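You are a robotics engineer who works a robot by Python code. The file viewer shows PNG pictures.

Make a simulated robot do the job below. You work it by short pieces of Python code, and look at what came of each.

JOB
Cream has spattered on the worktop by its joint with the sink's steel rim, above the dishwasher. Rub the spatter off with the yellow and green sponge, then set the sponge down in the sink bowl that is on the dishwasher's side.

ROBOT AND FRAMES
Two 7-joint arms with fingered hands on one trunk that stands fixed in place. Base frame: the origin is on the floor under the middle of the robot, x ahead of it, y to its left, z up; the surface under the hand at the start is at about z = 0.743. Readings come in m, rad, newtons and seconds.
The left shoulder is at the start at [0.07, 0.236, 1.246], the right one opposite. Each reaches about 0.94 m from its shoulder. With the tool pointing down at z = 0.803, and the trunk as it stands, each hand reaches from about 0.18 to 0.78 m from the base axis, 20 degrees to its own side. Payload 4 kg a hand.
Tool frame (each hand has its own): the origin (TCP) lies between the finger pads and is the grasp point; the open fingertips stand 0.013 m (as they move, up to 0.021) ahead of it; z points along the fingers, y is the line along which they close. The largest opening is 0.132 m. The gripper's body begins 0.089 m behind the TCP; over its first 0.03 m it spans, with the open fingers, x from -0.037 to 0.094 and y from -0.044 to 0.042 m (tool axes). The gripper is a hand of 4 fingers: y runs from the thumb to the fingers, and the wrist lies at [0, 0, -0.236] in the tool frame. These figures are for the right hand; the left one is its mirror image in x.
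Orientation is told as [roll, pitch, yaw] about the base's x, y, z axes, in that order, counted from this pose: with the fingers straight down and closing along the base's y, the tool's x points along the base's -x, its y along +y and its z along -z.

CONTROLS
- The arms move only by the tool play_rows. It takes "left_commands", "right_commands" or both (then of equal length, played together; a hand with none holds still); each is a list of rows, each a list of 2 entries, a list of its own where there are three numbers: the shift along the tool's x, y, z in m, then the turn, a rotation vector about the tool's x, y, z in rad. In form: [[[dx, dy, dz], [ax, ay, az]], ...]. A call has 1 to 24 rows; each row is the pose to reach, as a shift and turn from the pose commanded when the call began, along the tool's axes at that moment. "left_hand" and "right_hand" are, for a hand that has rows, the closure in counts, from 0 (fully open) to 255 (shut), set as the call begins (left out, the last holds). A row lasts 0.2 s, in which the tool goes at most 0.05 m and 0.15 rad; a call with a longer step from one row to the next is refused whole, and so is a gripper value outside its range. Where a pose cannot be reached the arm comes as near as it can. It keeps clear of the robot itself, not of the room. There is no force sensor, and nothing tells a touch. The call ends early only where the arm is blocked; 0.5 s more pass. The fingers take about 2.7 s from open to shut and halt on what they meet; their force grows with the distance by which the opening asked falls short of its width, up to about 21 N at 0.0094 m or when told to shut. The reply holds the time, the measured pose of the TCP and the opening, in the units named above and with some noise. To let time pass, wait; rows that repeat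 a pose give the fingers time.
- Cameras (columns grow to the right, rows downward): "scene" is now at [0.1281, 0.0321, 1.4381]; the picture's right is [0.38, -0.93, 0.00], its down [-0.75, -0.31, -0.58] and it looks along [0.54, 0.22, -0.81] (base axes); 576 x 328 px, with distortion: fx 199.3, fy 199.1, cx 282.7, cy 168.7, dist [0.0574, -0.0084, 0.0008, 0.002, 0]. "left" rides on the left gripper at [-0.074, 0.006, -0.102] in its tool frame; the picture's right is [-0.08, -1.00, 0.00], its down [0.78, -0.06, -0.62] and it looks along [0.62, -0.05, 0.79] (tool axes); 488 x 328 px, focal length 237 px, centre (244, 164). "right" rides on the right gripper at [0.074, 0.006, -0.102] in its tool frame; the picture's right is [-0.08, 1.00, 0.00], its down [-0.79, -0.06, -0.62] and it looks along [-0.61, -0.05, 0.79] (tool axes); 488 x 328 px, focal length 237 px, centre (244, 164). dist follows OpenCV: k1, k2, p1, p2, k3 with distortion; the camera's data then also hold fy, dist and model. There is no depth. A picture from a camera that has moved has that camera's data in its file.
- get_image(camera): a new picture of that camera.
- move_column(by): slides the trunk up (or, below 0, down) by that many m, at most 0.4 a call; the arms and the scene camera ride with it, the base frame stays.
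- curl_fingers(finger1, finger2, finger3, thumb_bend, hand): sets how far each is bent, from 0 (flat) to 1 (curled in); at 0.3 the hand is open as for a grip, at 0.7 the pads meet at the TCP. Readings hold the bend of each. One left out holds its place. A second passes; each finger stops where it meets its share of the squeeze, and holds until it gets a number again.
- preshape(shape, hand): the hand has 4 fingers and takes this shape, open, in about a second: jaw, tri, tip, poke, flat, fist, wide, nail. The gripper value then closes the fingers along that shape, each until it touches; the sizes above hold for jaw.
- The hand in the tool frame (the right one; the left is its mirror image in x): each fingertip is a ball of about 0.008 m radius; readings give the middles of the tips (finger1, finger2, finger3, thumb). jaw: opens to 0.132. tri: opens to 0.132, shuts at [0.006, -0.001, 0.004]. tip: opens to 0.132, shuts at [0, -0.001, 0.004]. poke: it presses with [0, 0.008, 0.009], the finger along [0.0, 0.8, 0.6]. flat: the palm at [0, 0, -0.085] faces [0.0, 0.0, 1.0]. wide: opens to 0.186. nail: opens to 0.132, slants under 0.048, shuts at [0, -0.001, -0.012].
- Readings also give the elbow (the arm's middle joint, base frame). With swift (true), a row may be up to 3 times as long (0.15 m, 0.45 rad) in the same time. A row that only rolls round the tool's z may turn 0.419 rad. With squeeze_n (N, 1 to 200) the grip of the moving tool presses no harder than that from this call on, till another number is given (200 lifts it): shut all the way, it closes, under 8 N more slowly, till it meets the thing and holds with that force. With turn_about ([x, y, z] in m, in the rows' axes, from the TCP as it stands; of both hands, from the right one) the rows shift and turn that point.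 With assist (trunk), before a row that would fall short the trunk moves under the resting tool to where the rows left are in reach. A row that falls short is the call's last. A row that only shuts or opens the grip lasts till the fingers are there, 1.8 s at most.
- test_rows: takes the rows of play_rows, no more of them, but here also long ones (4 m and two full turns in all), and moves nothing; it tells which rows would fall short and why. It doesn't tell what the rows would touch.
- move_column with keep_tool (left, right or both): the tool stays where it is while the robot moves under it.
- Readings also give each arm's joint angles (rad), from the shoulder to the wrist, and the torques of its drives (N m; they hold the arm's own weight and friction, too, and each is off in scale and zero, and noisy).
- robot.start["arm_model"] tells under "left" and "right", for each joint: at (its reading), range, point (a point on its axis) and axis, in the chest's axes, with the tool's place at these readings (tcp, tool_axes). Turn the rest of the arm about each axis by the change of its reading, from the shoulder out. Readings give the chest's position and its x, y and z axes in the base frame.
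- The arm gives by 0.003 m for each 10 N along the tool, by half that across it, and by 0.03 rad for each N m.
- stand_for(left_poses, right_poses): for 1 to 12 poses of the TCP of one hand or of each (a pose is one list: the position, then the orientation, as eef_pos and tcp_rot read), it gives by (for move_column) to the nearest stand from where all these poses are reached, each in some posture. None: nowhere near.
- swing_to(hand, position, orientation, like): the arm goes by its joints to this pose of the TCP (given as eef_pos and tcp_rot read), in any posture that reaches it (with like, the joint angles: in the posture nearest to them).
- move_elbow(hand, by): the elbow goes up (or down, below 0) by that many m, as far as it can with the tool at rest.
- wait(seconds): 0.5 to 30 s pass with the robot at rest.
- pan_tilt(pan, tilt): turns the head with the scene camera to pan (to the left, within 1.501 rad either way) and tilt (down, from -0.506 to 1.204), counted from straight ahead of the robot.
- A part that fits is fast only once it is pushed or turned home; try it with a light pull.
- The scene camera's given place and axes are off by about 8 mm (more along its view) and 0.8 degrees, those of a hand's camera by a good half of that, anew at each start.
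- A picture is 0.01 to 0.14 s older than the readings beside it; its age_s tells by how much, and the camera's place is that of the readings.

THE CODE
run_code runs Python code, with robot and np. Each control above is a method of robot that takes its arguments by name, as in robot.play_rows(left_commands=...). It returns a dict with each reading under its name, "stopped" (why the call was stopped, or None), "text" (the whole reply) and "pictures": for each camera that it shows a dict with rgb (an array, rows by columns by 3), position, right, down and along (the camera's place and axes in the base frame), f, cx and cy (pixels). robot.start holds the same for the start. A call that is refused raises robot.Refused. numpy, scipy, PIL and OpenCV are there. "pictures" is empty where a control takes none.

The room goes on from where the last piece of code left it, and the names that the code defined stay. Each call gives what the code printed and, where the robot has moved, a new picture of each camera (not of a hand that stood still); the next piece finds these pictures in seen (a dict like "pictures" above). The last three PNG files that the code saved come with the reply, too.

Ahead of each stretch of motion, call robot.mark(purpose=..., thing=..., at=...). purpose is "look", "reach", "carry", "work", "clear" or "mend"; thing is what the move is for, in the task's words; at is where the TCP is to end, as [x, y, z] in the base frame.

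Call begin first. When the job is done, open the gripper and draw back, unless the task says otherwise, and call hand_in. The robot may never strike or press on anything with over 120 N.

Request:
begin()

```text
The code runs in /workdir/runs/start0.
time: 0.0
left_eef_pos: [0.4233, 0.5368, 1.1684]
left_tcp_rot: [-0.003, 0.0, 0.0]
left_gripper_width: 0.1316
left_shape: jaw
left_bend: [0.3, 0.3, 0.3, 0.3]
left_fingertips: [[-0.0231, 0.074, 0.0057], [0.0001, 0.0734, 0.0055], [0.0227, 0.074, 0.0051], [-0.001, -0.0756, 0.0032]]
left_joint angles: [2.278, -0.04, 1.653, 1.644, 1.461, 0.698, -1.614]
left_joint torques: [15.57, -5.68, -5.96, -5.93, 0.07, 0.04, -0.05]
left_elbow: [0.3352, 0.2536, 1.4688]
right_eef_pos: [0.4842, 0.0271, 1.2112]
right_tcp_rot: [0.001, 0.0, 0.0]
right_gripper_width: 0.132
right_shape: jaw
right_bend: [0.3, 0.3, 0.3, 0.3]
right_fingertips: [[0.023, 0.0741, 0.005], [0.0004, 0.074, 0.0046], [-0.0226, 0.074, 0.0046], [-0.0001, -0.0749, 0.0036]]
right_joint angles: [2.403, 0.037, -1.866, 1.438, -1.461, 0.853, 1.321]
right_joint torques: [17.5, 5.41, 5.16, -4.87, 0.51, 0.29, 0.42]
right_elbow: [0.307, -0.2166, 1.4943]
trunk travel left (down, up): [-0.725, 0.215]
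chest position: [0.004, 0.002, 1.2455]
chest axes: [[1.0, 0.0, -0.0034], [0.0, 1.0, -0.0014], [0.0034, 0.0014, 1.0]]
head pan, tilt: [0.389, 0.944]
at 0 s; pictures: scene, right, left
```

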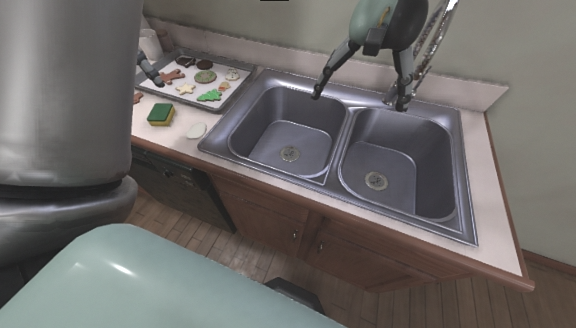

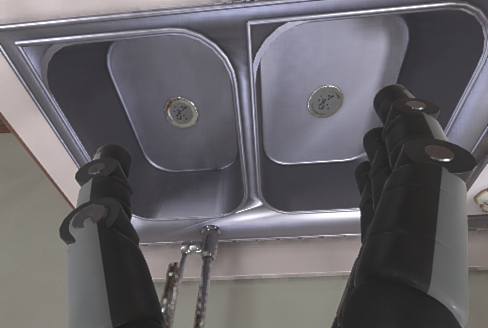

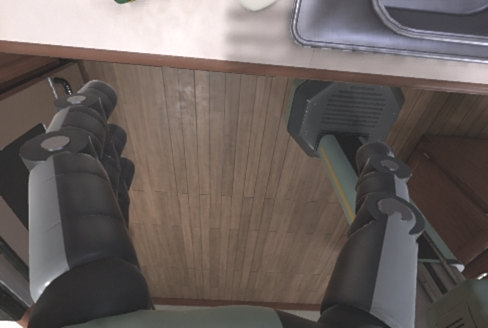

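```python
from PIL import Image
import cv2
P=robot.start["pictures"]
for k,v in P.items():
    print(k,{a:(b if a!='rgb' else b.shape) for a,b in v.items()})
def up(rgb,name,box=None,s=3):
    im=Image.fromarray(rgb)
    if box: im=im.crop(box)
    im=im.resize((im.width*s,im.height*s),Image.BICUBIC); im.save(name)
up(P['scene']['rgb'],'a.png',(110,20,300,200),6)
up(P['left']['rgb'],'b.png',None,3)
up(P['scene']['rgb'],'c.png',None,3)
print({k:v for k,v in robot.start.items() if k not in('pictures','text')})
```

```text
scene {'position': array([0.1281, 0.0321, 1.4381]), 'right': array([ 0.3798, -0.9251,  0.    ]), 'down': array([-0.7515, -0.3086, -0.5831]), 'along': array([ 0.5394,  0.2215, -0.8124]), 'f': 199.3, 'cx': 282.7, 'cy': 168.7, 'fy': 199.1, 'dist': array([ 0.0574, -0.0084,  0.0008,  0.002 ,  0.    ]), 'model': 'radial', 'age_s': 0.047, 'rgb': (328, 576, 3)}
right {'position': array([0.4088, 0.0332, 1.3125]), 'right': array([ 0.0781,  0.997 , -0.0011]), 'down': array([ 0.7849, -0.0608,  0.6165]), 'along': array([ 0.6146, -0.0489, -0.7873]), 'f': 236.6, 'cx': 244.0, 'cy': 164.0, 'age_s': 0.042, 'rgb': (328, 488, 3)}
left {'position': array([0.4984, 0.544 , 1.2711]), 'right': array([ 7.640e-02, -9.971e-01,  9.000e-04]), 'down': array([-0.7849, -0.0596,  0.6167]), 'along': array([-0.6148, -0.0478, -0.7872]), 'f': 236.6, 'cx': 244.0, 'cy': 164.0, 'age_s': 0.037, 'rgb': (328, 488, 3)}
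{'stopped': None, 'time': 0.0, 'left_eef_pos': [0.4233, 0.5368, 1.1684], 'left_tcp_rot': [-0.003, 0.0, 0.0], 'left_gripper_width': 0.1316, 'left_shape': 'jaw', 'left_bend': [0.3, 0.3, 0.3, 0.3], 'left_fingertips': [[-0.0231, 0.074, 0.0057], [0.0001, 0.0734, 0.0055], [0.0227, 0.074, 0.0051], [-0.001, -0.0756, 0.0032]], 'left_joint angles': [2.278, -0.04, 1.653, 1.644, 1.461, 0.698, -1.614], 'left_joint torques': [15.57, -5.68, -5.96, -5.93, 0.07, 0.04, -0.05], 'left_elbow': [0.3352, 0.2536, 1.4688], 'right_eef_pos': [0.4842, 0.0271, 1.2112], 'right_tcp_rot': [0.001, 0.0, 0.0], 'right_gripper_width': 0.132, 'right_shape': 'jaw', 'right_bend': [0.3, 0.3, 0.3, 0.3], 'right_fingertips': [[0.023, 0.0741, 0.005], [0.0004, 0.074, 0.0046], [-0.0226, 0.074, 0.0046], [-0.0001, -0.0749, 0.0036]], 'right_joint angles': [2.403, 0.037, -1.866, 1.438, -1.461, 0.853, 1.321], 'right_joint torques': [17.5, 5.41, 5.16, -4.87, 0.51, 0.29, 0.42], 'right_elbow': [0.307, -0.2166, 1.4943], 'trunk travel left (down, up)': [-0.725, 0.215], 'chest position': [0.004, 0.002, 1.2455], 'chest axes': [[1.0, 0.0, -0.0034], [0.0, 1.0, -0.0014], [0.0034, 0.0014, 1.0]], 'head pan, tilt': [0.389, 0.944], 'arm_model': {'left': {'at': [2.27748, -0.03997, 1.653, 1.64358, 1.46084, 0.69761, -1.61373], 'range': [[-1.15192, 2.96706], [-0.40143, 2.56563], [-2.56563, 2.56563], [0.03491, 2.51327], [-1.46608, 1.46608], [-2.00713, 2.00713], [-3.00197, 3.00197]], 'point': [[0.0658, 0.1605, 0.0007], [0.0658, 0.2338, 0.0008], [0.1447, 0.2295, 0.0687], [0.3316, 0.2509, 0.226], [0.3634, 0.531, 0.2233], [0.4142, 0.5332, 0.1635], [0.4145, 0.5333, 0.1085]], 'axis': [[0.0, -1.0, -0.0014], [-0.652, -0.0011, 0.7582], [-0.7576, 0.0408, -0.6514], [-0.6473, 0.081, 0.7579], [-0.7617, -0.0317, -0.6471], [-0.0428, 0.9991, 0.0014], [-0.0061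, -0.0017, 1.0]], 'slides': [False, False, False, False, False, False, False], 'tcp': [0.4156, 0.5336, -0.0729], 'tool_axes': [[-1.0, 0.0001, -0.0061], [0.0001, 1.0, 0.0017], [0.0061, 0.0017, -1.0]]}, 'right': {'at': [2.40314, 0.03665, -1.86663, 1.43745, -1.46067, 0.85347, 1.32087], 'range': [[-1.15192, 2.96706], [-0.40143, 2.56563], [-2.56563, 2.56563], [0.03491, 2.51327], [-1.46608, 1.46608], [-2.00713, 2.00713], [-3.00197, 3.00197]], 'point': [[0.0658, -0.164, 0.0003], [0.0658, -0.2372, 0.0002], [0.1356, -0.2412, 0.0774], [0.306, -0.2203, 0.2524], [0.4174, 0.0387, 0.2571], [0.475, 0.0241, 0.2058], [0.4754, 0.0243, 0.1508]], 'axis': [[0.0, -1.0, -0.0014], [0.7419, 0.0009, -0.6706], [0.6701, -0.0376, 0.7413], [-0.7025, 0.2904, 0.6498], [0.6323, -0.1645, 0.7571], [0.2474, 0.9689, 0.0038], [0.0062, 0.0024, -1.0]], 'slides': [False, False, False, False, False, False, False], 'tcp': [0.4765, 0.0247, -0.0305], 'tool_axes': [[-1.0, 0.0001, -0.0062], [0.0001, 1.0, 0.0024], [0.0062, 0.0024, -1.0]]}}}
at 0 s; pictures: a.png, b.png, c.png
```

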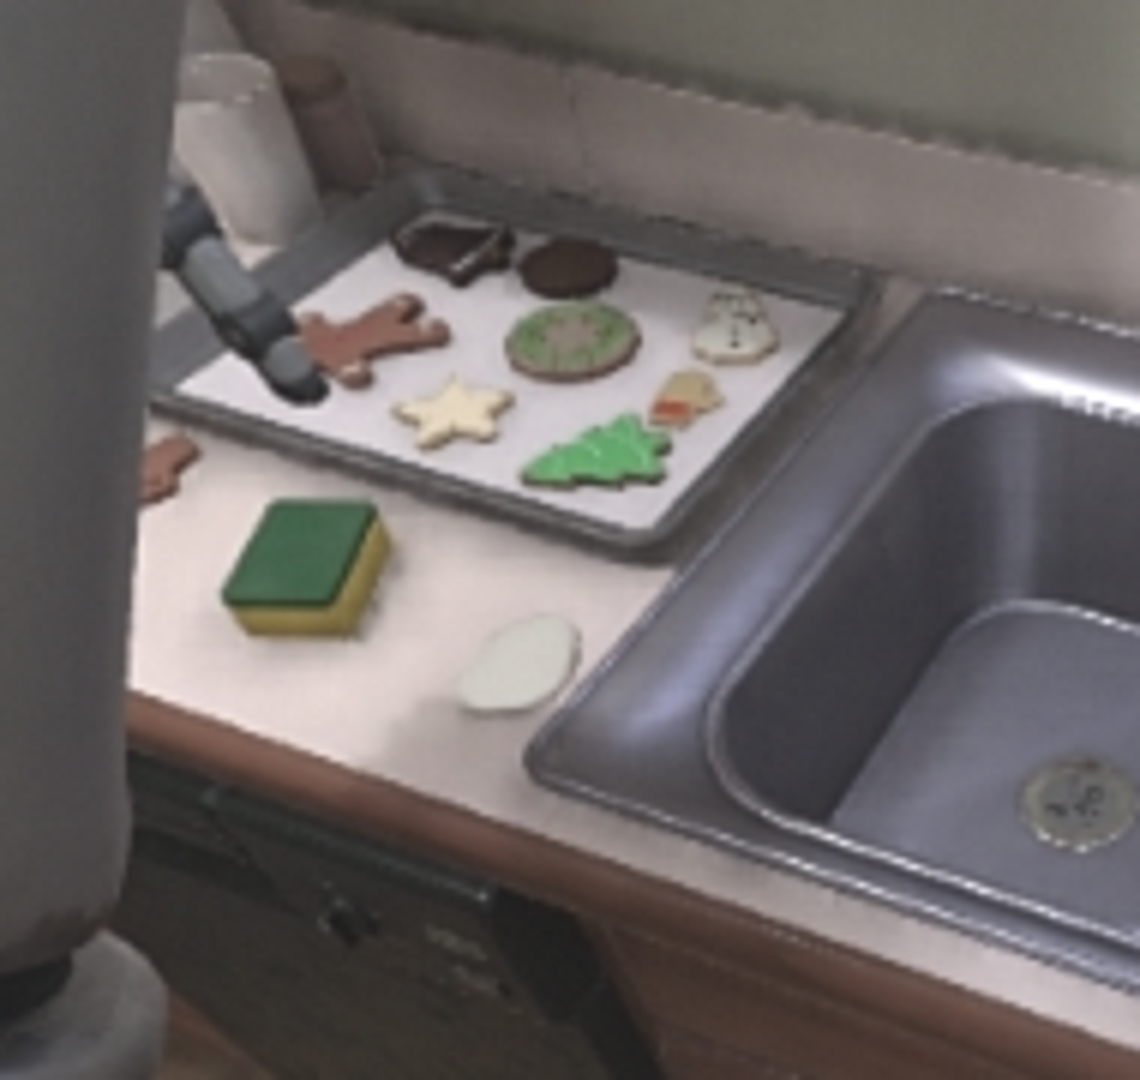

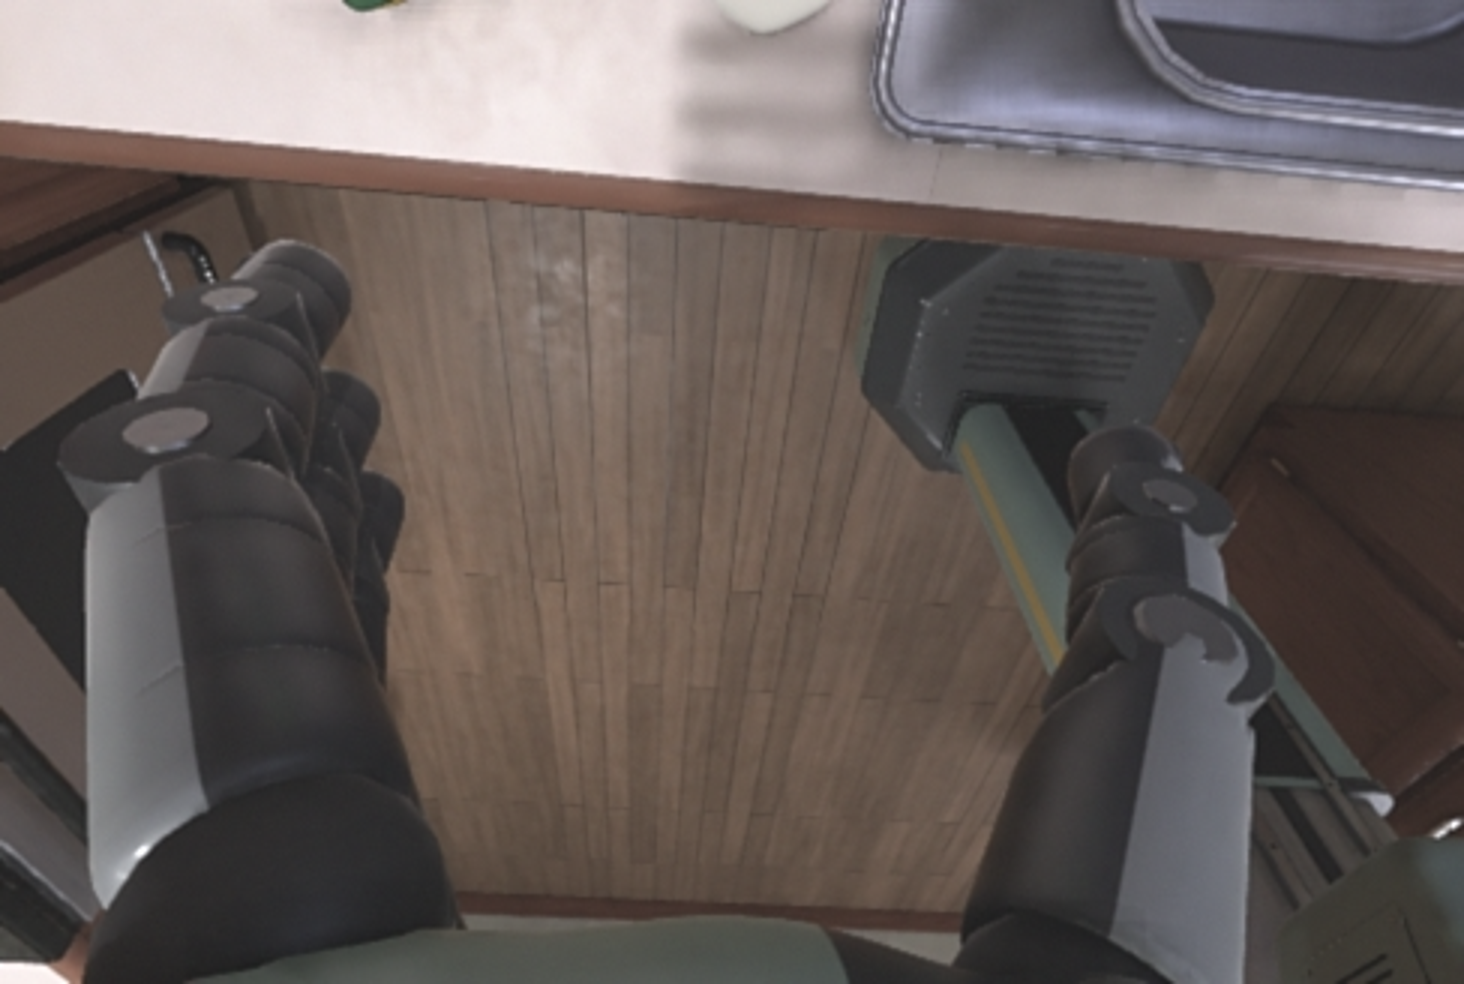

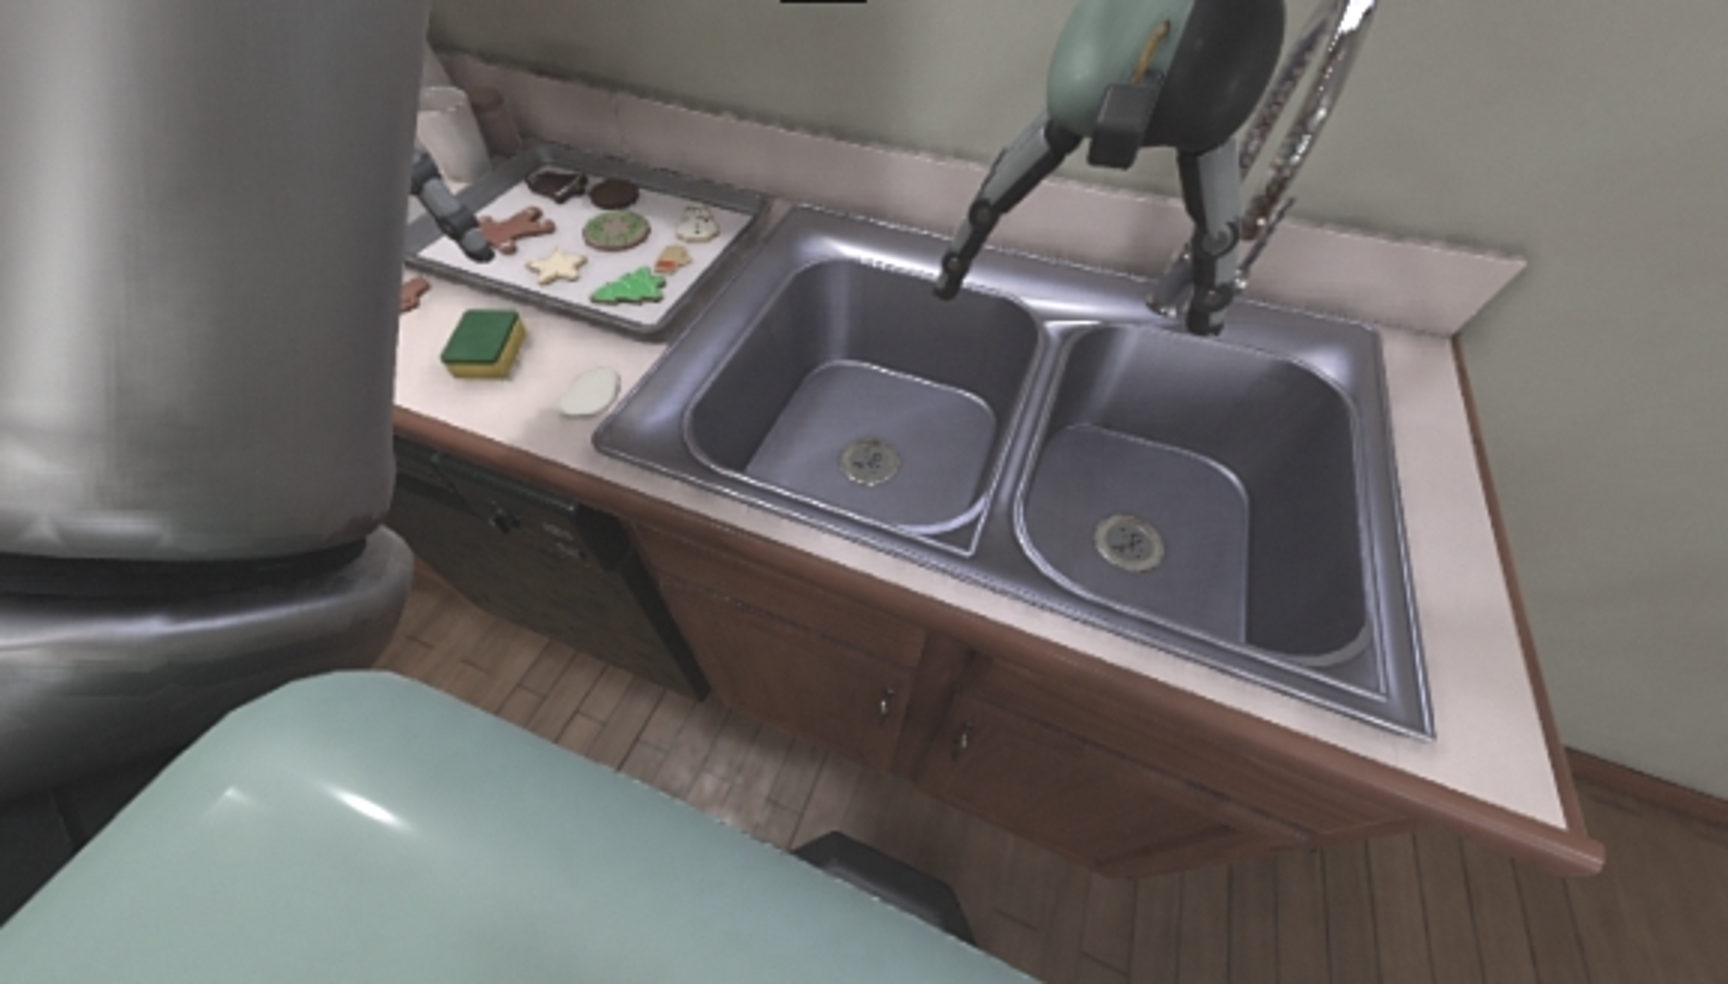

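```python
def ray(c,u,v):
    if 'dist' in c and c.get('dist') is not None:
        K=np.array([[c['f'],0,c['cx']],[0,c.get('fy',c['f']),c['cy']],[0,0,1]])
        x,y=cv2.undistortPoints(np.array([[[u,v]]],float),K,np.array(c['dist']))[0,0]
    else:
        x=(u-c['cx'])/c['f']; y=(v-c['cy'])/c['f']
    d=np.array(c['along'])+x*np.array(c['right'])+y*np.array(c['down'])
    return np.array(c['position']),d/np.linalg.norm(d)
def onz(c,u,v,z):
    o,d=ray(c,u,v); return o+d*(z-o[2])/d[2]
def tri(*obs):
    A=np.zeros((3,3));b=np.zeros(3);R=[]
    for c,u,v in obs:
        o,d=ray(c,u,v);M=np.eye(3)-np.outer(d,d);A+=M;b+=M@o;R.append((o,M))
    p=np.linalg.solve(A,b)
    return p.round(4),[round(float(np.linalg.norm(M@(p-o))),4) for o,M in R]
def proj(c,p):
    q=np.array(p)-c['position']; x=q@c['right']/(q@c['along']); y=q@c['down']/(q@c['along'])
    if c.get('dist') is not None:
        k1,k2,p1,p2,k3=c['dist']; r=x*x+y*y; s=1+k1*r+k2*r*r+k3*r**3
        x,y=x*s+2*p1*x*y+p2*(r+2*x*x), y*s+p1*(r+2*y*y)+2*p2*x*y
    return np.array([c['cx']+c['f']*x,c['cy']+c.get('fy',c['f'])*y])
S,L,Rr=P['scene'],P['left'],P['right']
print('rim corner',tri((S,110+530/6-.5,20+770/6-.5),(L,885/3-.5,128/3-.5)))
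print('drainL',tri((S,870/3-.5,462/3-.5),(Rr,325,101)))
print('drainR',tri((S,1129/3-.5,543/3-.5),(Rr,181,112)))
print('cream tip',tri((S,110+468/6-.5,20+708/6-.5),(L,765/3-.5,33/3-.5)))
print('sponge corner',tri((S,110+225/6-.5,20+598/6-.5),(L,355/3-.5,9/3-.5)))
up(Rr['rgb'],'a.png',None,3)
```

```text
rim corner (array([0.4386, 0.4716, 0.9262]), [0.001, 0.001])
drainL (array([0.6559, 0.2132, 0.7711]), [0.0043, 0.0043])
drainR (array([ 0.6554, -0.1429,  0.7726]), [0.0001, 0.0001])
cream tip (array([0.4668, 0.53  , 0.9278]), [0.0025, 0.0025])
sponge corner (array([0.4652, 0.6819, 0.9585]), [0.0029, 0.0029])
at 0 s; pictures: a.png
```

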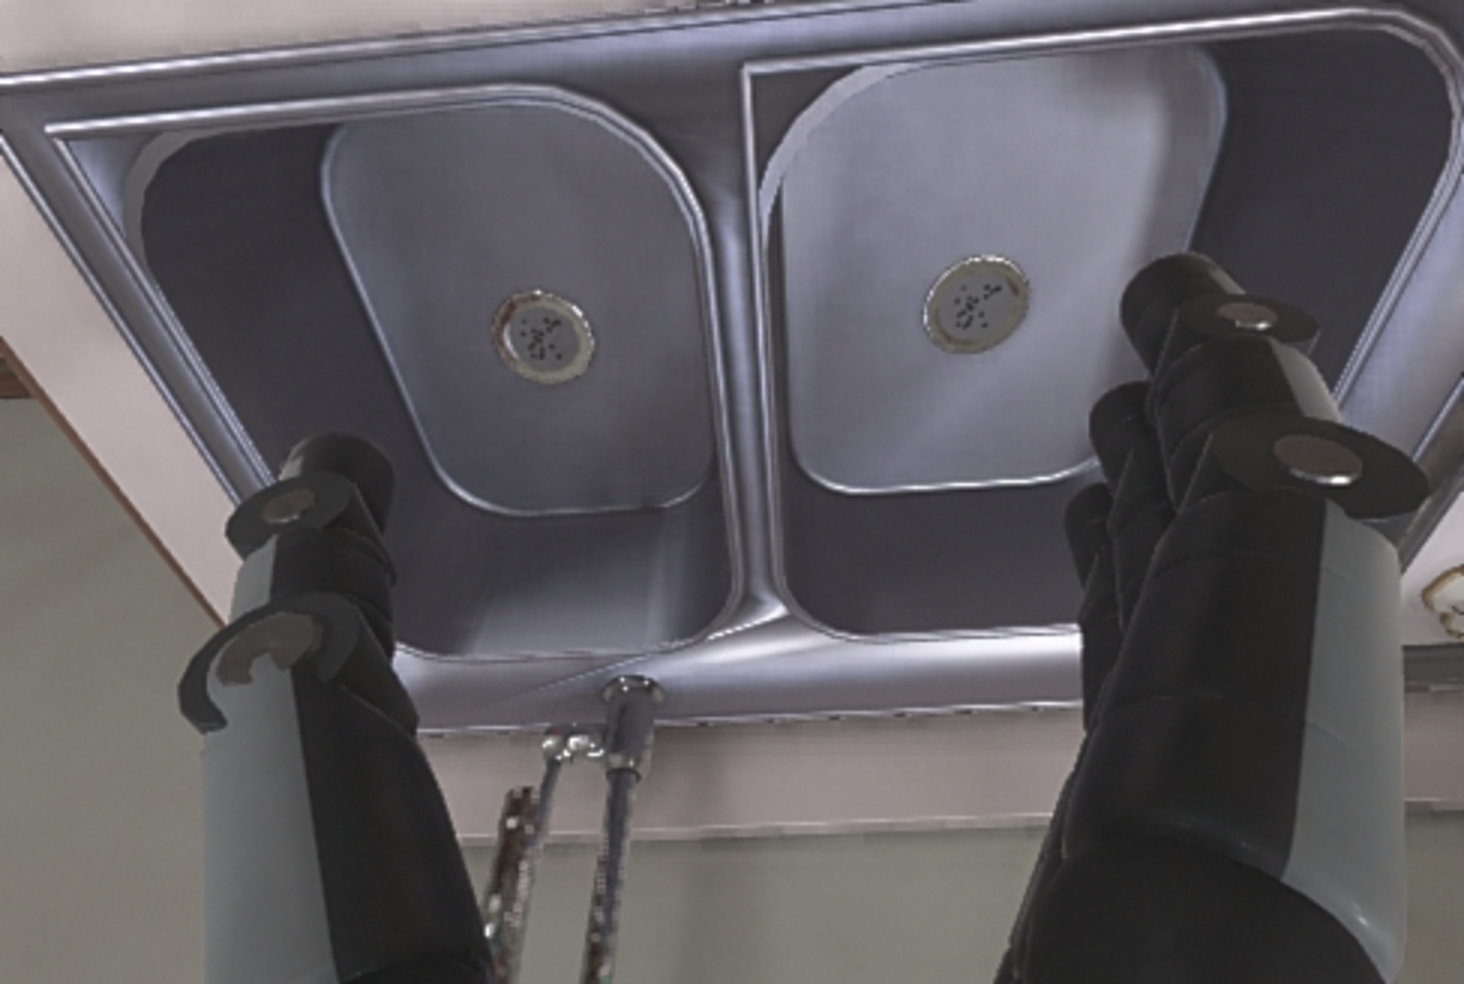

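```python
def s6(x,y): return (110+x/6-.5,20+y/6-.5)
for z in (0.95,0.96):
    pts=[onz(S,*s6(*p),z) for p in [(220,603),(330,607),(380,503),(272,497)]]
    print(z,np.round(pts,3),[round(np.linalg.norm(pts[i]-pts[(i+1)%4]),3) for i in range(4)],np.mean(pts,0))
for z in (0.91,0.92):
    print('bottom',z,[onz(S,*s6(*p),z).round(3) for p in [(243,636),(350,637),(392,548)]])
    print('cream',[onz(S,*s6(*p),z).round(3) for p in [(458,700),(490,712),(535,708),(578,665),(575,625),(545,613),(500,635),(470,665)]])
    print('rim',[onz(S,*s6(*p),z).round(3) for p in [(527,760),(600,665),(680,570),(930,290)]])
    print('tray',[onz(S,*s6(*p),z+.02).round(3) for p in [(150,402),(400,475),(630,545),(870,275)]])
    print('edge',[onz(S,*s6(*p),z).round(3) for p in [(130,690),(600,850),(1140,1045)]])
def ortho(c,z,x0,x1,y0,y1,res=0.0005):
    xs=np.arange(x1,x0,-res); ys=np.arange(y1,y0,-res)
    X,Y=np.meshgrid(xs,ys,indexing='ij')
    q=np.stack([X,Y,np.full_like(X,z)],-1)-c['position']
    w=q@c['along']; x=q@c['right']/w; y=q@c['down']/w
    if c.get('dist') is not None:
        k1,k2,p1,p2,k3=c['dist']; r=x*x+y*y; s=1+k1*r+k2*r*r+k3*r**3
        x,y=x*s+2*p1*x*y+p2*(r+2*x*x), y*s+p1*(r+2*y*y)+2*p2*x*y
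    u=c['cx']+c['f']*x; v=c['cy']+c.get('fy',c['f'])*y
    u[w<=0]=-10
    im=cv2.remap(np.ascontiguousarray(c['rgb']),u.astype(np.float32),v.astype(np.float32),cv2.INTER_CUBIC)
    for gx in np.arange(np.ceil(x0/.05)*.05,x1,.05):
        r=int((x1-gx)/res); im[r:r+1,::6]=(255,0,0); cv2.putText(im,'%.2f'%gx,(2,r-2),0,.4,(255,0,0))
    for gy in np.arange(np.ceil(y0/.05)*.05,y1,.05):
        cc=int((y1-gy)/res); im[::6,cc:cc+1]=(255,0,0); cv2.putText(im,'%.2f'%gy,(cc+2,12),0,.4,(255,0,0))
    return im
Image.fromarray(ortho(S,0.92,0.35,0.95,0.0,0.85,0.0007)).save('a.png')
Image.fromarray(ortho(L,0.92,0.35,0.55,0.3,0.85,0.0007)).save('b.png')
```

```text
0.95 [[0.465 0.696 0.95 ]
 [0.487 0.636 0.95 ]
 [0.578 0.675 0.95 ]
 [0.556 0.74  0.95 ]] [np.float64(0.064), np.float64(0.099), np.float64(0.069), np.float64(0.101)] [0.52184438 0.68681442 0.95      ]
0.96 [[0.458 0.682 0.96 ]
 [0.48  0.624 0.96 ]
 [0.569 0.662 0.96 ]
 [0.548 0.726 0.96 ]] [np.float64(0.063), np.float64(0.097), np.float64(0.067), np.float64(0.099)] [0.5137775  0.67340089 0.96      ]
bottom 0.91 [array([0.474, 0.715, 0.91 ]), array([0.499, 0.655, 0.91 ]), array([0.58 , 0.689, 0.91 ])]
cream [array([0.48 , 0.559, 0.91 ]), array([0.479, 0.535, 0.91 ]), array([0.492, 0.512, 0.91 ]), array([0.533, 0.51 , 0.91 ]), array([0.563, 0.533, 0.91 ]), array([0.565, 0.558, 0.91 ]), array([0.537, 0.571, 0.91 ]), array([0.508, 0.571, 0.91 ])]
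rim [array([0.455, 0.491, 0.91 ]), array([0.539, 0.498, 0.91 ]), array([0.636, 0.501, 0.91 ]), array([1.022, 0.498, 0.91 ])]
tray [array([0.625, 0.922, 0.93 ]), array([0.627, 0.709, 0.93 ]), array([0.625, 0.526, 0.93 ]), array([0.99 , 0.536, 0.93 ])]
edge [array([0.412, 0.741, 0.91 ]), array([0.415, 0.414, 0.91 ]), array([0.413, 0.095, 0.91 ])]
bottom 0.92 [array([0.468, 0.702, 0.92 ]), array([0.492, 0.643, 0.92 ]), array([0.571, 0.676, 0.92 ])]
cream [array([0.473, 0.549, 0.92 ]), array([0.472, 0.525, 0.92 ]), array([0.485, 0.503, 0.92 ]), array([0.526, 0.501, 0.92 ]), array([0.555, 0.524, 0.92 ]), array([0.557, 0.548, 0.92 ]), array([0.529, 0.561, 0.92 ]), array([0.5  , 0.561, 0.92 ])]
rim [array([0.449, 0.482, 0.92 ]), array([0.531, 0.489, 0.92 ]), array([0.626, 0.492, 0.92 ]), array([1.005, 0.49 , 0.92 ])]
tray [array([0.615, 0.904, 0.94 ]), array([0.617, 0.696, 0.94 ]), array([0.615, 0.516, 0.94 ]), array([0.973, 0.526, 0.94 ])]
edge [array([0.406, 0.727, 0.92 ]), array([0.409, 0.406, 0.92 ]), array([0.407, 0.094, 0.92 ])]
at 0 s; pictures: a.png, b.png
```

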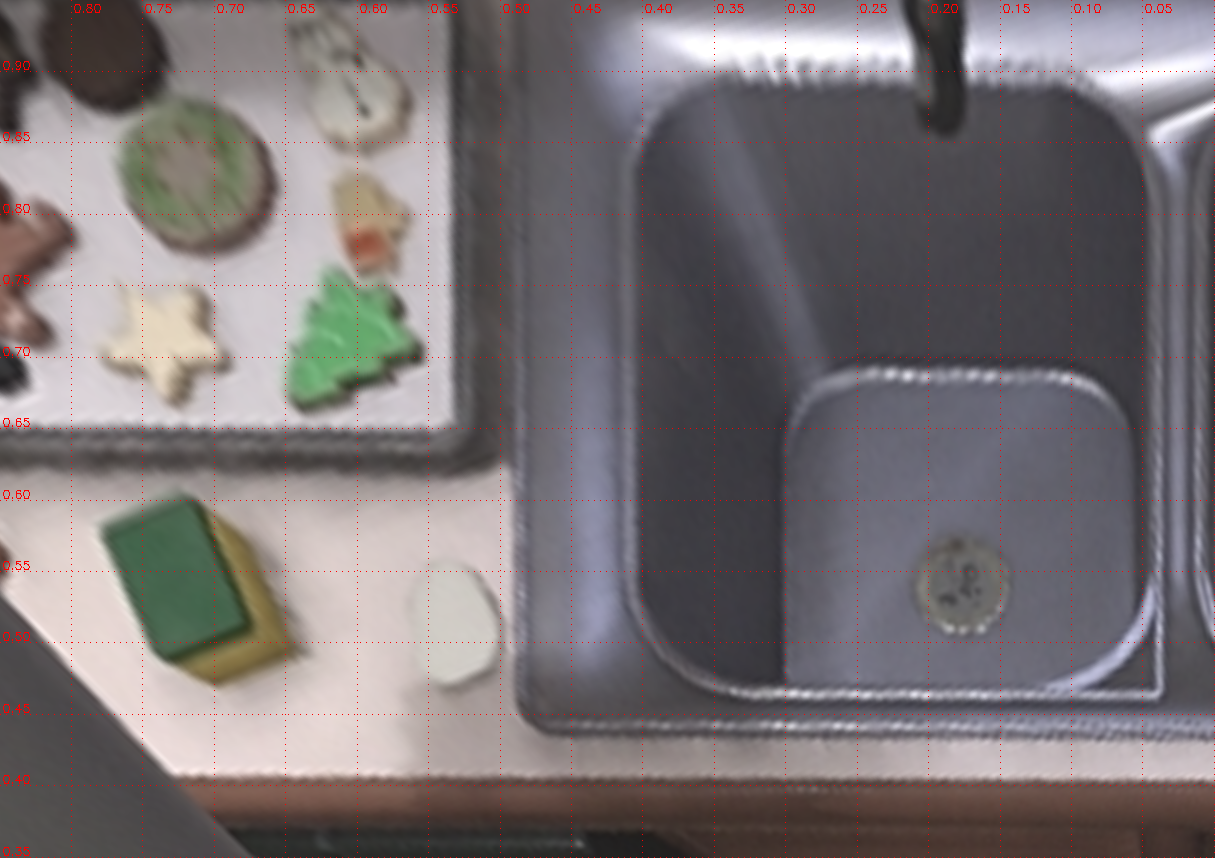

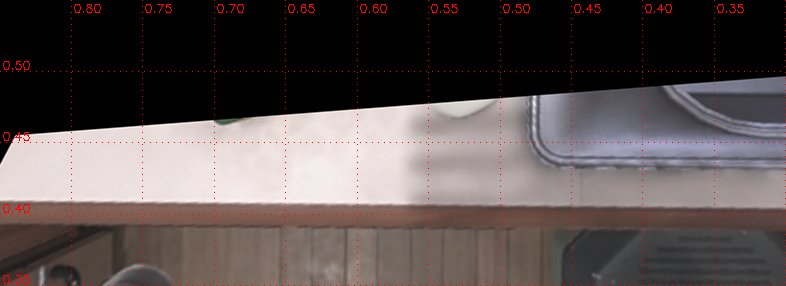

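```python
from scipy.spatial.transform import Rotation as Rot, Slerp
R0=np.diag([-1.,1,-1])
def Rof(rpy): return Rot.from_euler('xyz',rpy).as_matrix()@R0
cmd={'p':np.array(robot.start['left_eef_pos']),'R':Rof([0,0,0])}
def rows_for(poses):
    out=[]
    for p,R in poses:
        out.append([(cmd['R'].T@(np.array(p)-cmd['p'])).tolist(),Rot.from_matrix(cmd['R'].T@R).as_rotvec().tolist()])
    return out
def line(p1,R1,n,p0=None,Ra=None,ease=True):
    p0=cmd['p'] if p0 is None else np.array(p0); Ra=cmd['R'] if Ra is None else Ra
    sl=Slerp([0,1],Rot.from_matrix([Ra,R1])); o=[]
    for i in range(1,n+1):
        t=i/n
        if ease: t=0.5*t+0.5*(t*t*(3-2*t))
        o.append((p0+(np.array(p1)-p0)*t,sl(t).as_matrix()))
    return o
log=[]
def play(poses,**kw):
    r=robot.play_rows(left_commands=rows_for(poses),**kw)
    cmd['p']=np.array(poses[-1][0],float); cmd['R']=poses[-1][1]
    log.append(r)
    print('t',r['time'],'stopped',r['stopped'],'cmd',cmd['p'].round(4),'pos',r['left_eef_pos'],'rot',r['left_tcp_rot'],'w',r['left_gripper_width'],'tq',r['left_joint torques'])
    return r
yaw=np.radians(23)
pre=line([0.518,0.68,1.085],Rof([0,0,yaw]),7)
full=pre+line([0.518,0.68,0.95],Rof([0,0,yaw]),4,pre[-1][0],pre[-1][1])
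full+=line([0.513,0.53,0.96],Rof([0,0,0]),4,full[-1][0],full[-1][1])
full+=line([0.60,0.25,1.02],Rof([0,0,0]),4,full[-1][0],full[-1][1])
full+=line([0.60,0.25,0.77],Rof([0,0,0]),4,full[-1][0],full[-1][1])
print(robot.test_rows(left_commands=rows_for(full))['text'])
robot.mark(purpose="reach",thing="yellow and green sponge",at=[0.518,0.68,0.95])
r=play(pre)
print(r['text'])
A=r['pictures']
up(A['left']['rgb'],'a.png',None,3)
Image.fromarray(ortho(A['left'],0.92,0.38,0.66,0.40,0.85,0.0004)).save('b.png')
```

```text
left hand would fall short: row 19, 20, 21 (row 19: the arm would meet the robot's body; short by 0.017 m and 0.0 rad; another posture of the arm reaches the last pose; with assist the robot looks for a place from which the rows are in reach)
left fingertips at the last pose, as now bent (base frame): [[0.622, 0.323, 0.766], [0.599, 0.323, 0.766], [0.576, 0.323, 0.766], [0.599, 0.173, 0.767]]
t 2.7 stopped None cmd [0.518 0.68  1.085] pos [0.518, 0.6778, 1.0852] rot [-0.003, -0.001, 0.401] w 0.1316 tq [16.65, -10.81, -1.61, -8.35, -0.02, 0.12, -0.02]
time: 2.7
left_eef_pos: [0.518, 0.6778, 1.0852]
left_tcp_rot: [-0.003, -0.001, 0.401]
left_gripper_width: 0.1316
left_shape: jaw
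left_bend: [0.3, 0.3, 0.3, 0.3]
left_fingertips: [[-0.0231, 0.074, 0.0057], [0.0001, 0.0734, 0.0055], [0.0227, 0.074, 0.0051], [-0.001, -0.0756, 0.0032]]
left_joint angles: [2.232, 0.538, 2.194, 0.915, 1.075, 1.021, -1.134]
left_joint torques: [16.65, -10.81, -1.61, -8.35, -0.02, 0.12, -0.02]
left_elbow: [0.304, 0.436, 1.4083]
right_eef_pos: [0.4841, 0.0267, 1.2111]
right_tcp_rot: [-0.001, 0.001, 0.0]
right_gripper_width: 0.132
right_shape: jaw
right_bend: [0.3, 0.3, 0.3, 0.3]
right_fingertips: [[0.023, 0.0741, 0.005], [0.0004, 0.074, 0.0046], [-0.0226, 0.074, 0.0046], [-0.0001, -0.0749, 0.0036]]
right_joint angles: [2.402, 0.04, -1.866, 1.44, -1.461, 0.852, 1.321]
right_joint torques: [17.37, 4.76, 5.57, -4.67, 0.44, 0.22, 0.36]
right_elbow: [0.31, -0.2185, 1.4927]
left joints allow a turn about the tool's z of: [2.094, -4.887]
trunk travel left (down, up): [-0.725, 0.215]
chest position: [0.005, 0.0022, 1.2465]
chest axes: [[1.0, 0.0, -0.0034], [0.0, 1.0, -0.0019], [0.0034, 0.0019, 1.0]]
head pan, tilt: [0.389, 0.944]
Traceback (most recent call last):
  File "code4", line 37, in <module>
    up(A['left']['rgb'],'a.png',None,3)
       ~^^^^^^^^
KeyError: 'left'
at 3 s; pictures: scene, left
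```

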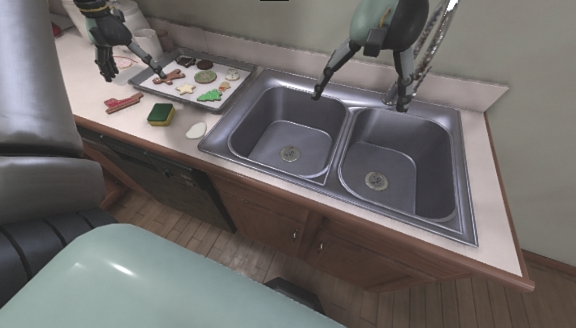

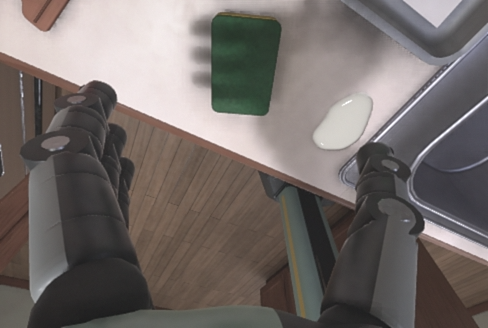

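```python
A=dict(seen)
print(A['left']['position'],A['scene']['position'])
up(A['left']['rgb'],'a.png',(180,0,460,200),5)
Image.fromarray(ortho(A['left'],0.92,0.38,0.66,0.40,0.85,0.0004)).save('b.png')
up(A['scene']['rgb'],'c.png',(110,70,250,170),8)
```

```text
[0.5831 0.7119 1.1882] [0.1281 0.0329 1.4386]
at 3 s; pictures: a.png, b.png, c.png
```

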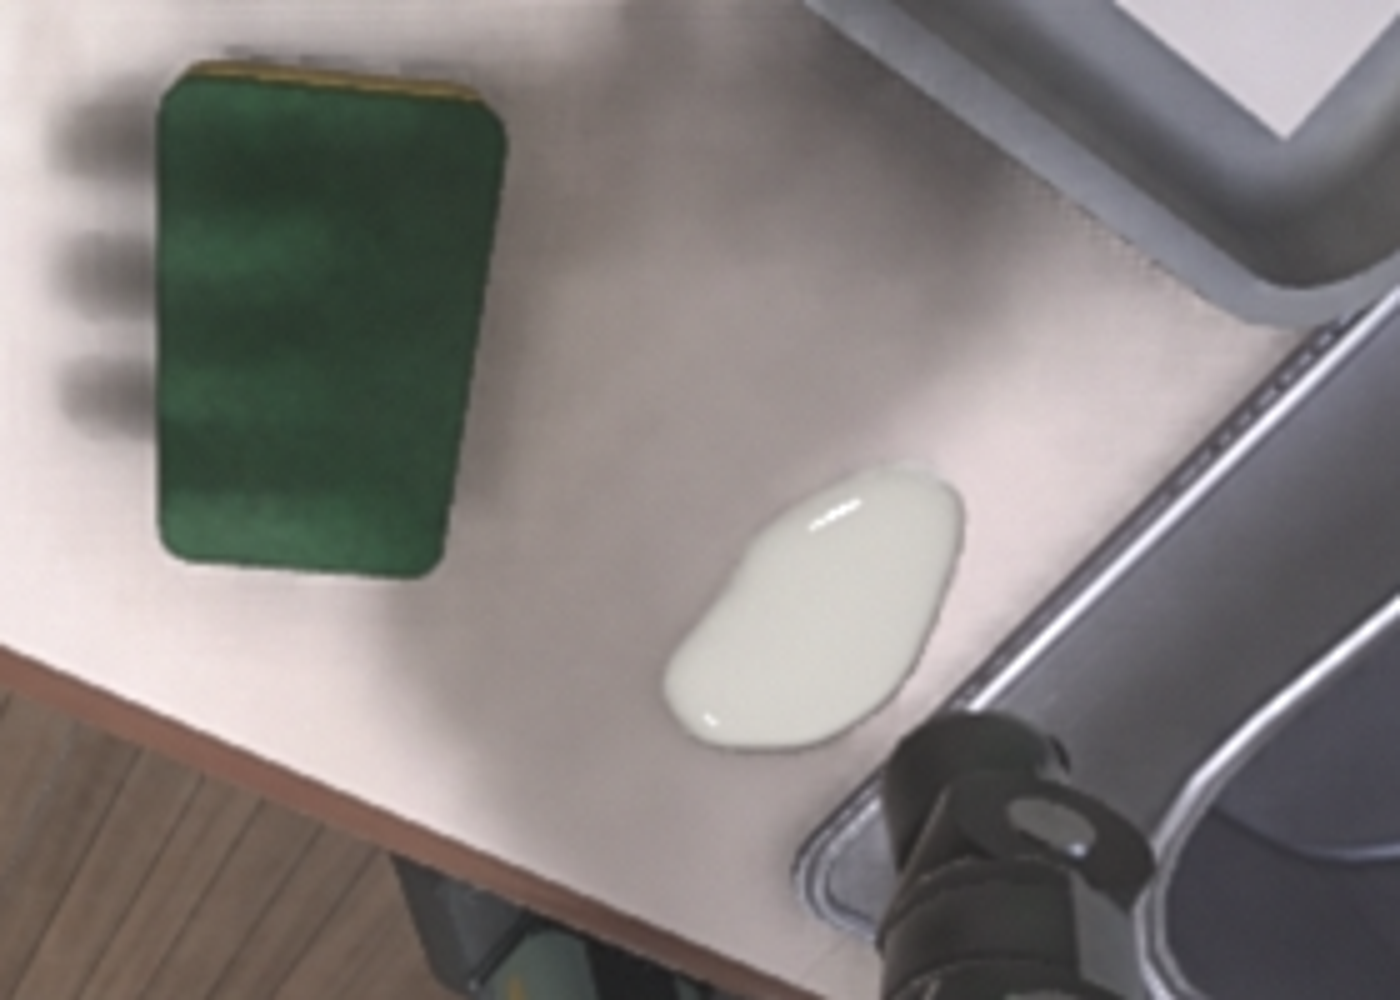

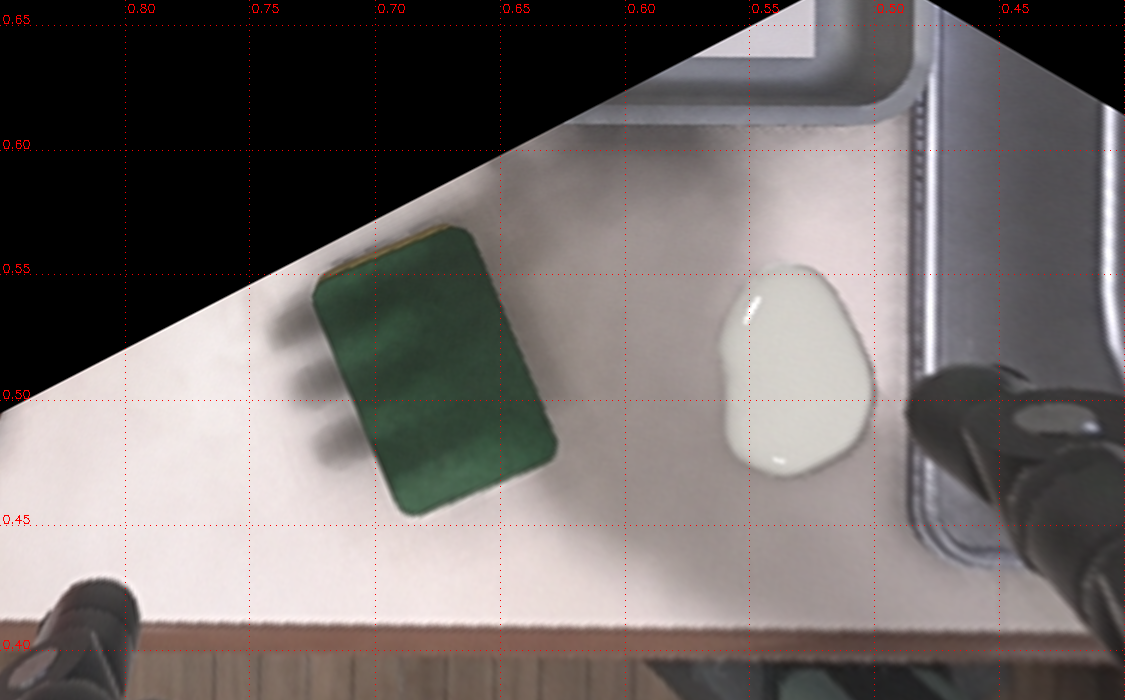

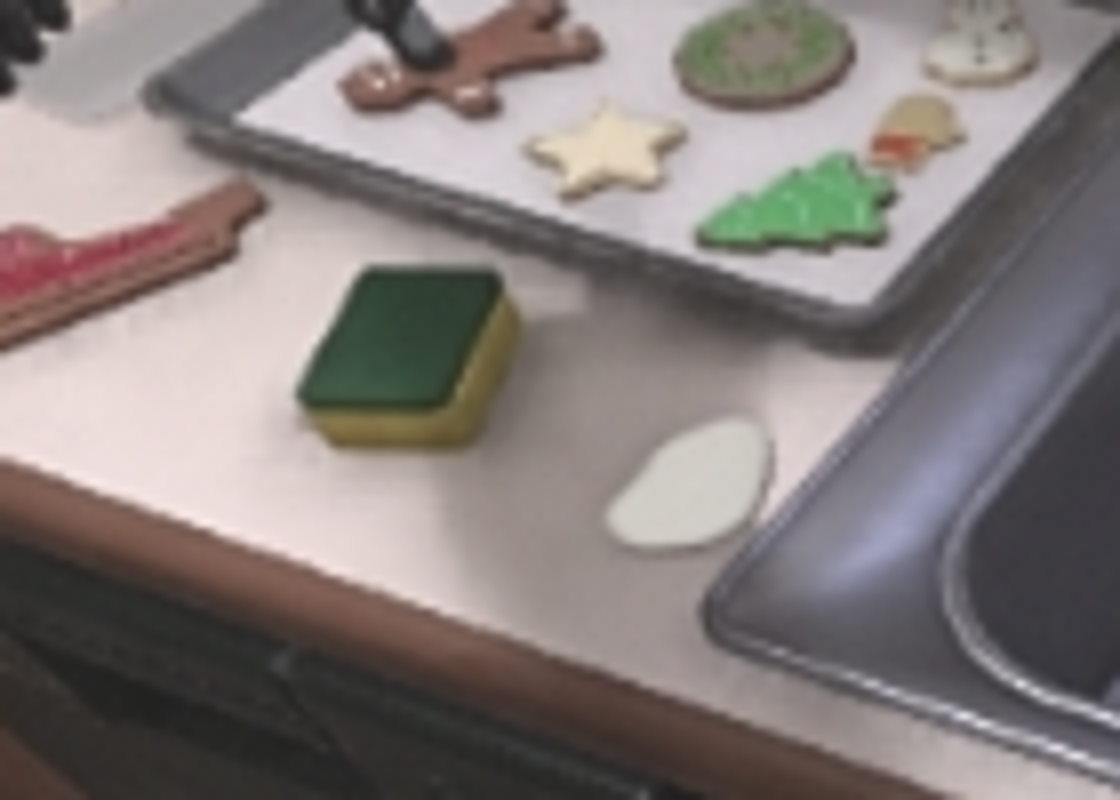

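```python
L1=A['left'];S1=A['scene']
def l5(x,y): return (180+x/5-.5,y/5-.5)
def s8(x,y): return (110+x/8-.5,70+y/8-.5)
# sharp corners of the top (line intersections)
cl=[l5(157,562),l5(441,581),l5(511,106),l5(157,70)]
cs=[s8(290,407),s8(443,411),s8(508,269),s8(362,265)]
for a,b in zip(cl,cs): print(tri((L1,*a),(S1,*b)))
for z in (0.945,0.95,0.955):
    q=np.array([onz(L1,*a,z) for a in cl]); print(z,q.mean(0).round(4),[round(np.linalg.norm(q[i]-q[(i+1)%4]),4) for i in range(4)],np.degrees(np.arctan2(*(q[2]-q[1]+q[3]-q[0])[[1,0]])))
print('paper corner',tri((L1,*l5(1286,140)),(S1,*s8(868,305))))
print('cream ends',tri((L1,*l5(740,752)),(L,762/3-.5,33/3-.5)))
ims=[]
for z in (0.91,0.915,0.92,0.925):
    a=ortho(L,z,0.39,0.49,0.40,0.60,0.0004); b=ortho(L1,z,0.39,0.49,0.40,0.60,0.0004)
    ims.append(np.hstack([a,b,((a.astype(int)+b)//2).astype(np.uint8)]))
Image.fromarray(np.vstack(ims)).save('a.png')
```

```text
(array([0.4637, 0.6928, 0.951 ]), [0.0023, 0.0023])
(array([0.4885, 0.6345, 0.9494]), [0.0012, 0.0012])
(array([0.5741, 0.6698, 0.9551]), [0.0012, 0.0012])
(array([0.5492, 0.7268, 0.958 ]), [0.0019, 0.0019])
0.945 [0.5181 0.6796 0.945 ] [np.float64(0.0637), np.float64(0.0923), np.float64(0.0625), np.float64(0.0932)] 22.75268603093039
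0.95 [0.5194 0.6803 0.95  ] [np.float64(0.0624), np.float64(0.0904), np.float64(0.0612), np.float64(0.0913)] 22.752686030930395
0.955 [0.5207 0.681  0.955 ] [np.float64(0.0611), np.float64(0.0885), np.float64(0.0599), np.float64(0.0893)] 22.752686030930352
paper corner (array([0.6406, 0.5258, 0.9275]), [0.0054, 0.0054])
cream ends (array([0.4707, 0.5285, 0.9239]), [0.0025, 0.0025])
at 3 s; pictures: a.png
```

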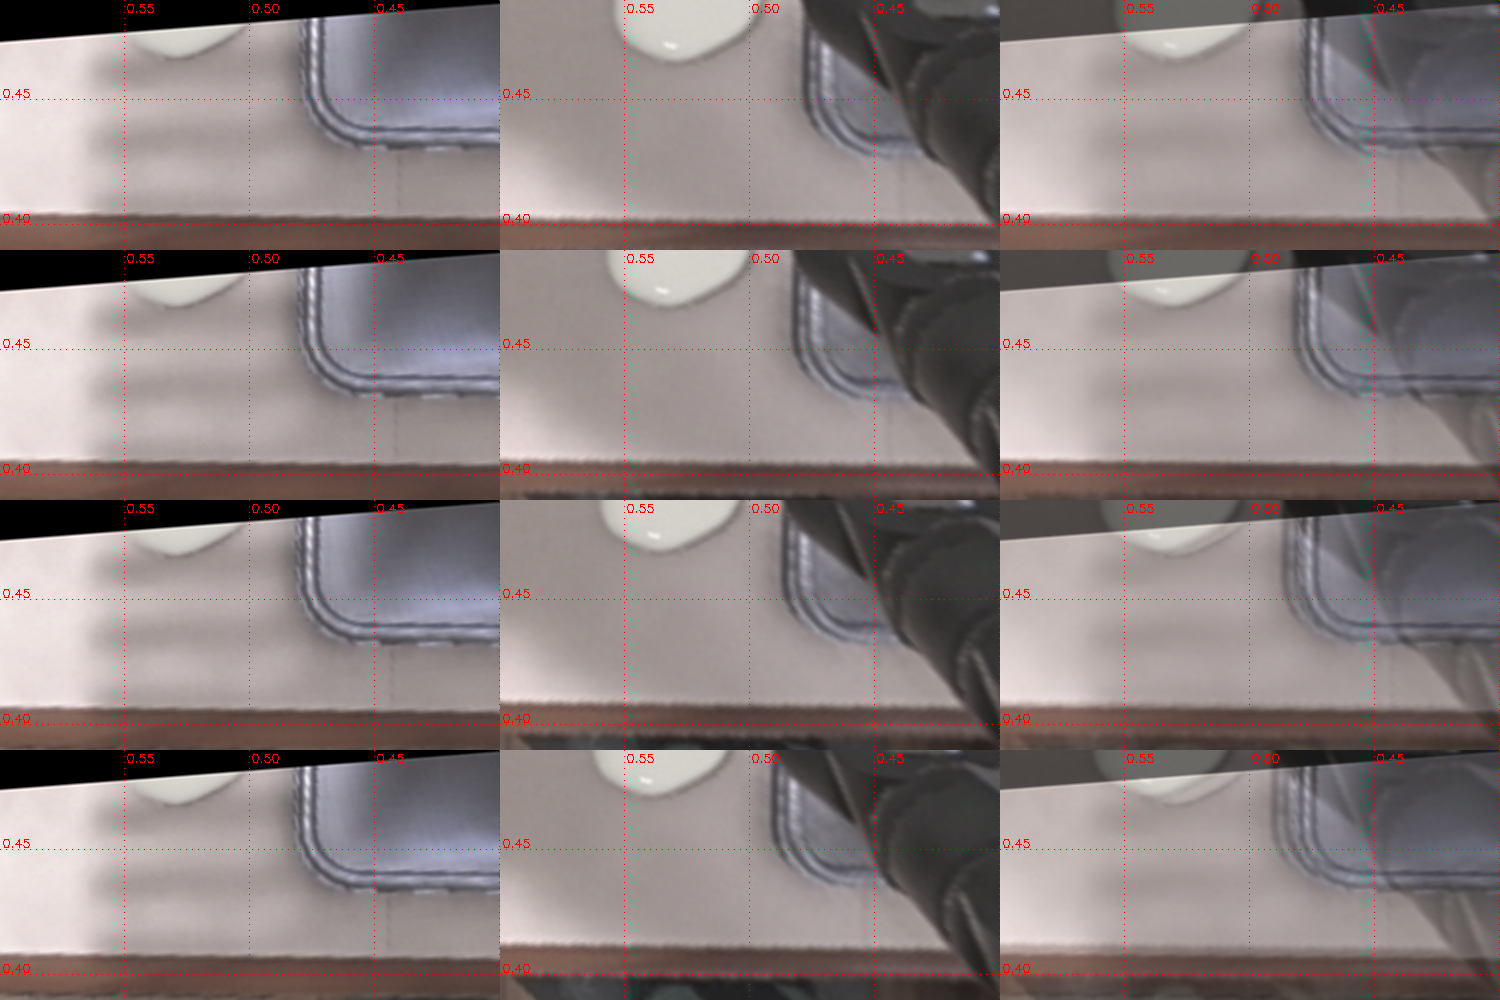

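```python
robot.mark(purpose="reach",thing="yellow and green sponge",at=[0.518,0.681,0.946])
r=play(line([0.518,0.681,0.946],Rof([0,0,np.radians(22.8)]),7),left_hand=70)
print(r['left_fingertips'])
c=robot.get_image(camera='left')['pictures']['left']; L2=c
up(c['rgb'],'a.png',None,3)
```

```text
t 4.6 stopped None cmd [0.518 0.681 0.946] pos [0.5148, 0.6809, 0.9467] rot [-0.003, 0.001, 0.401] w 0.0953 tq [18.47, -7.31, -3.37, -6.74, 0.0, -0.01, -0.09]
[[-0.0224, 0.0557, 0.0058], [-0.0005, 0.0563, 0.0056], [0.0225, 0.0571, 0.0059], [0.0006, -0.0569, 0.0041]]
at 5 s; pictures: scene, left, a.png
```

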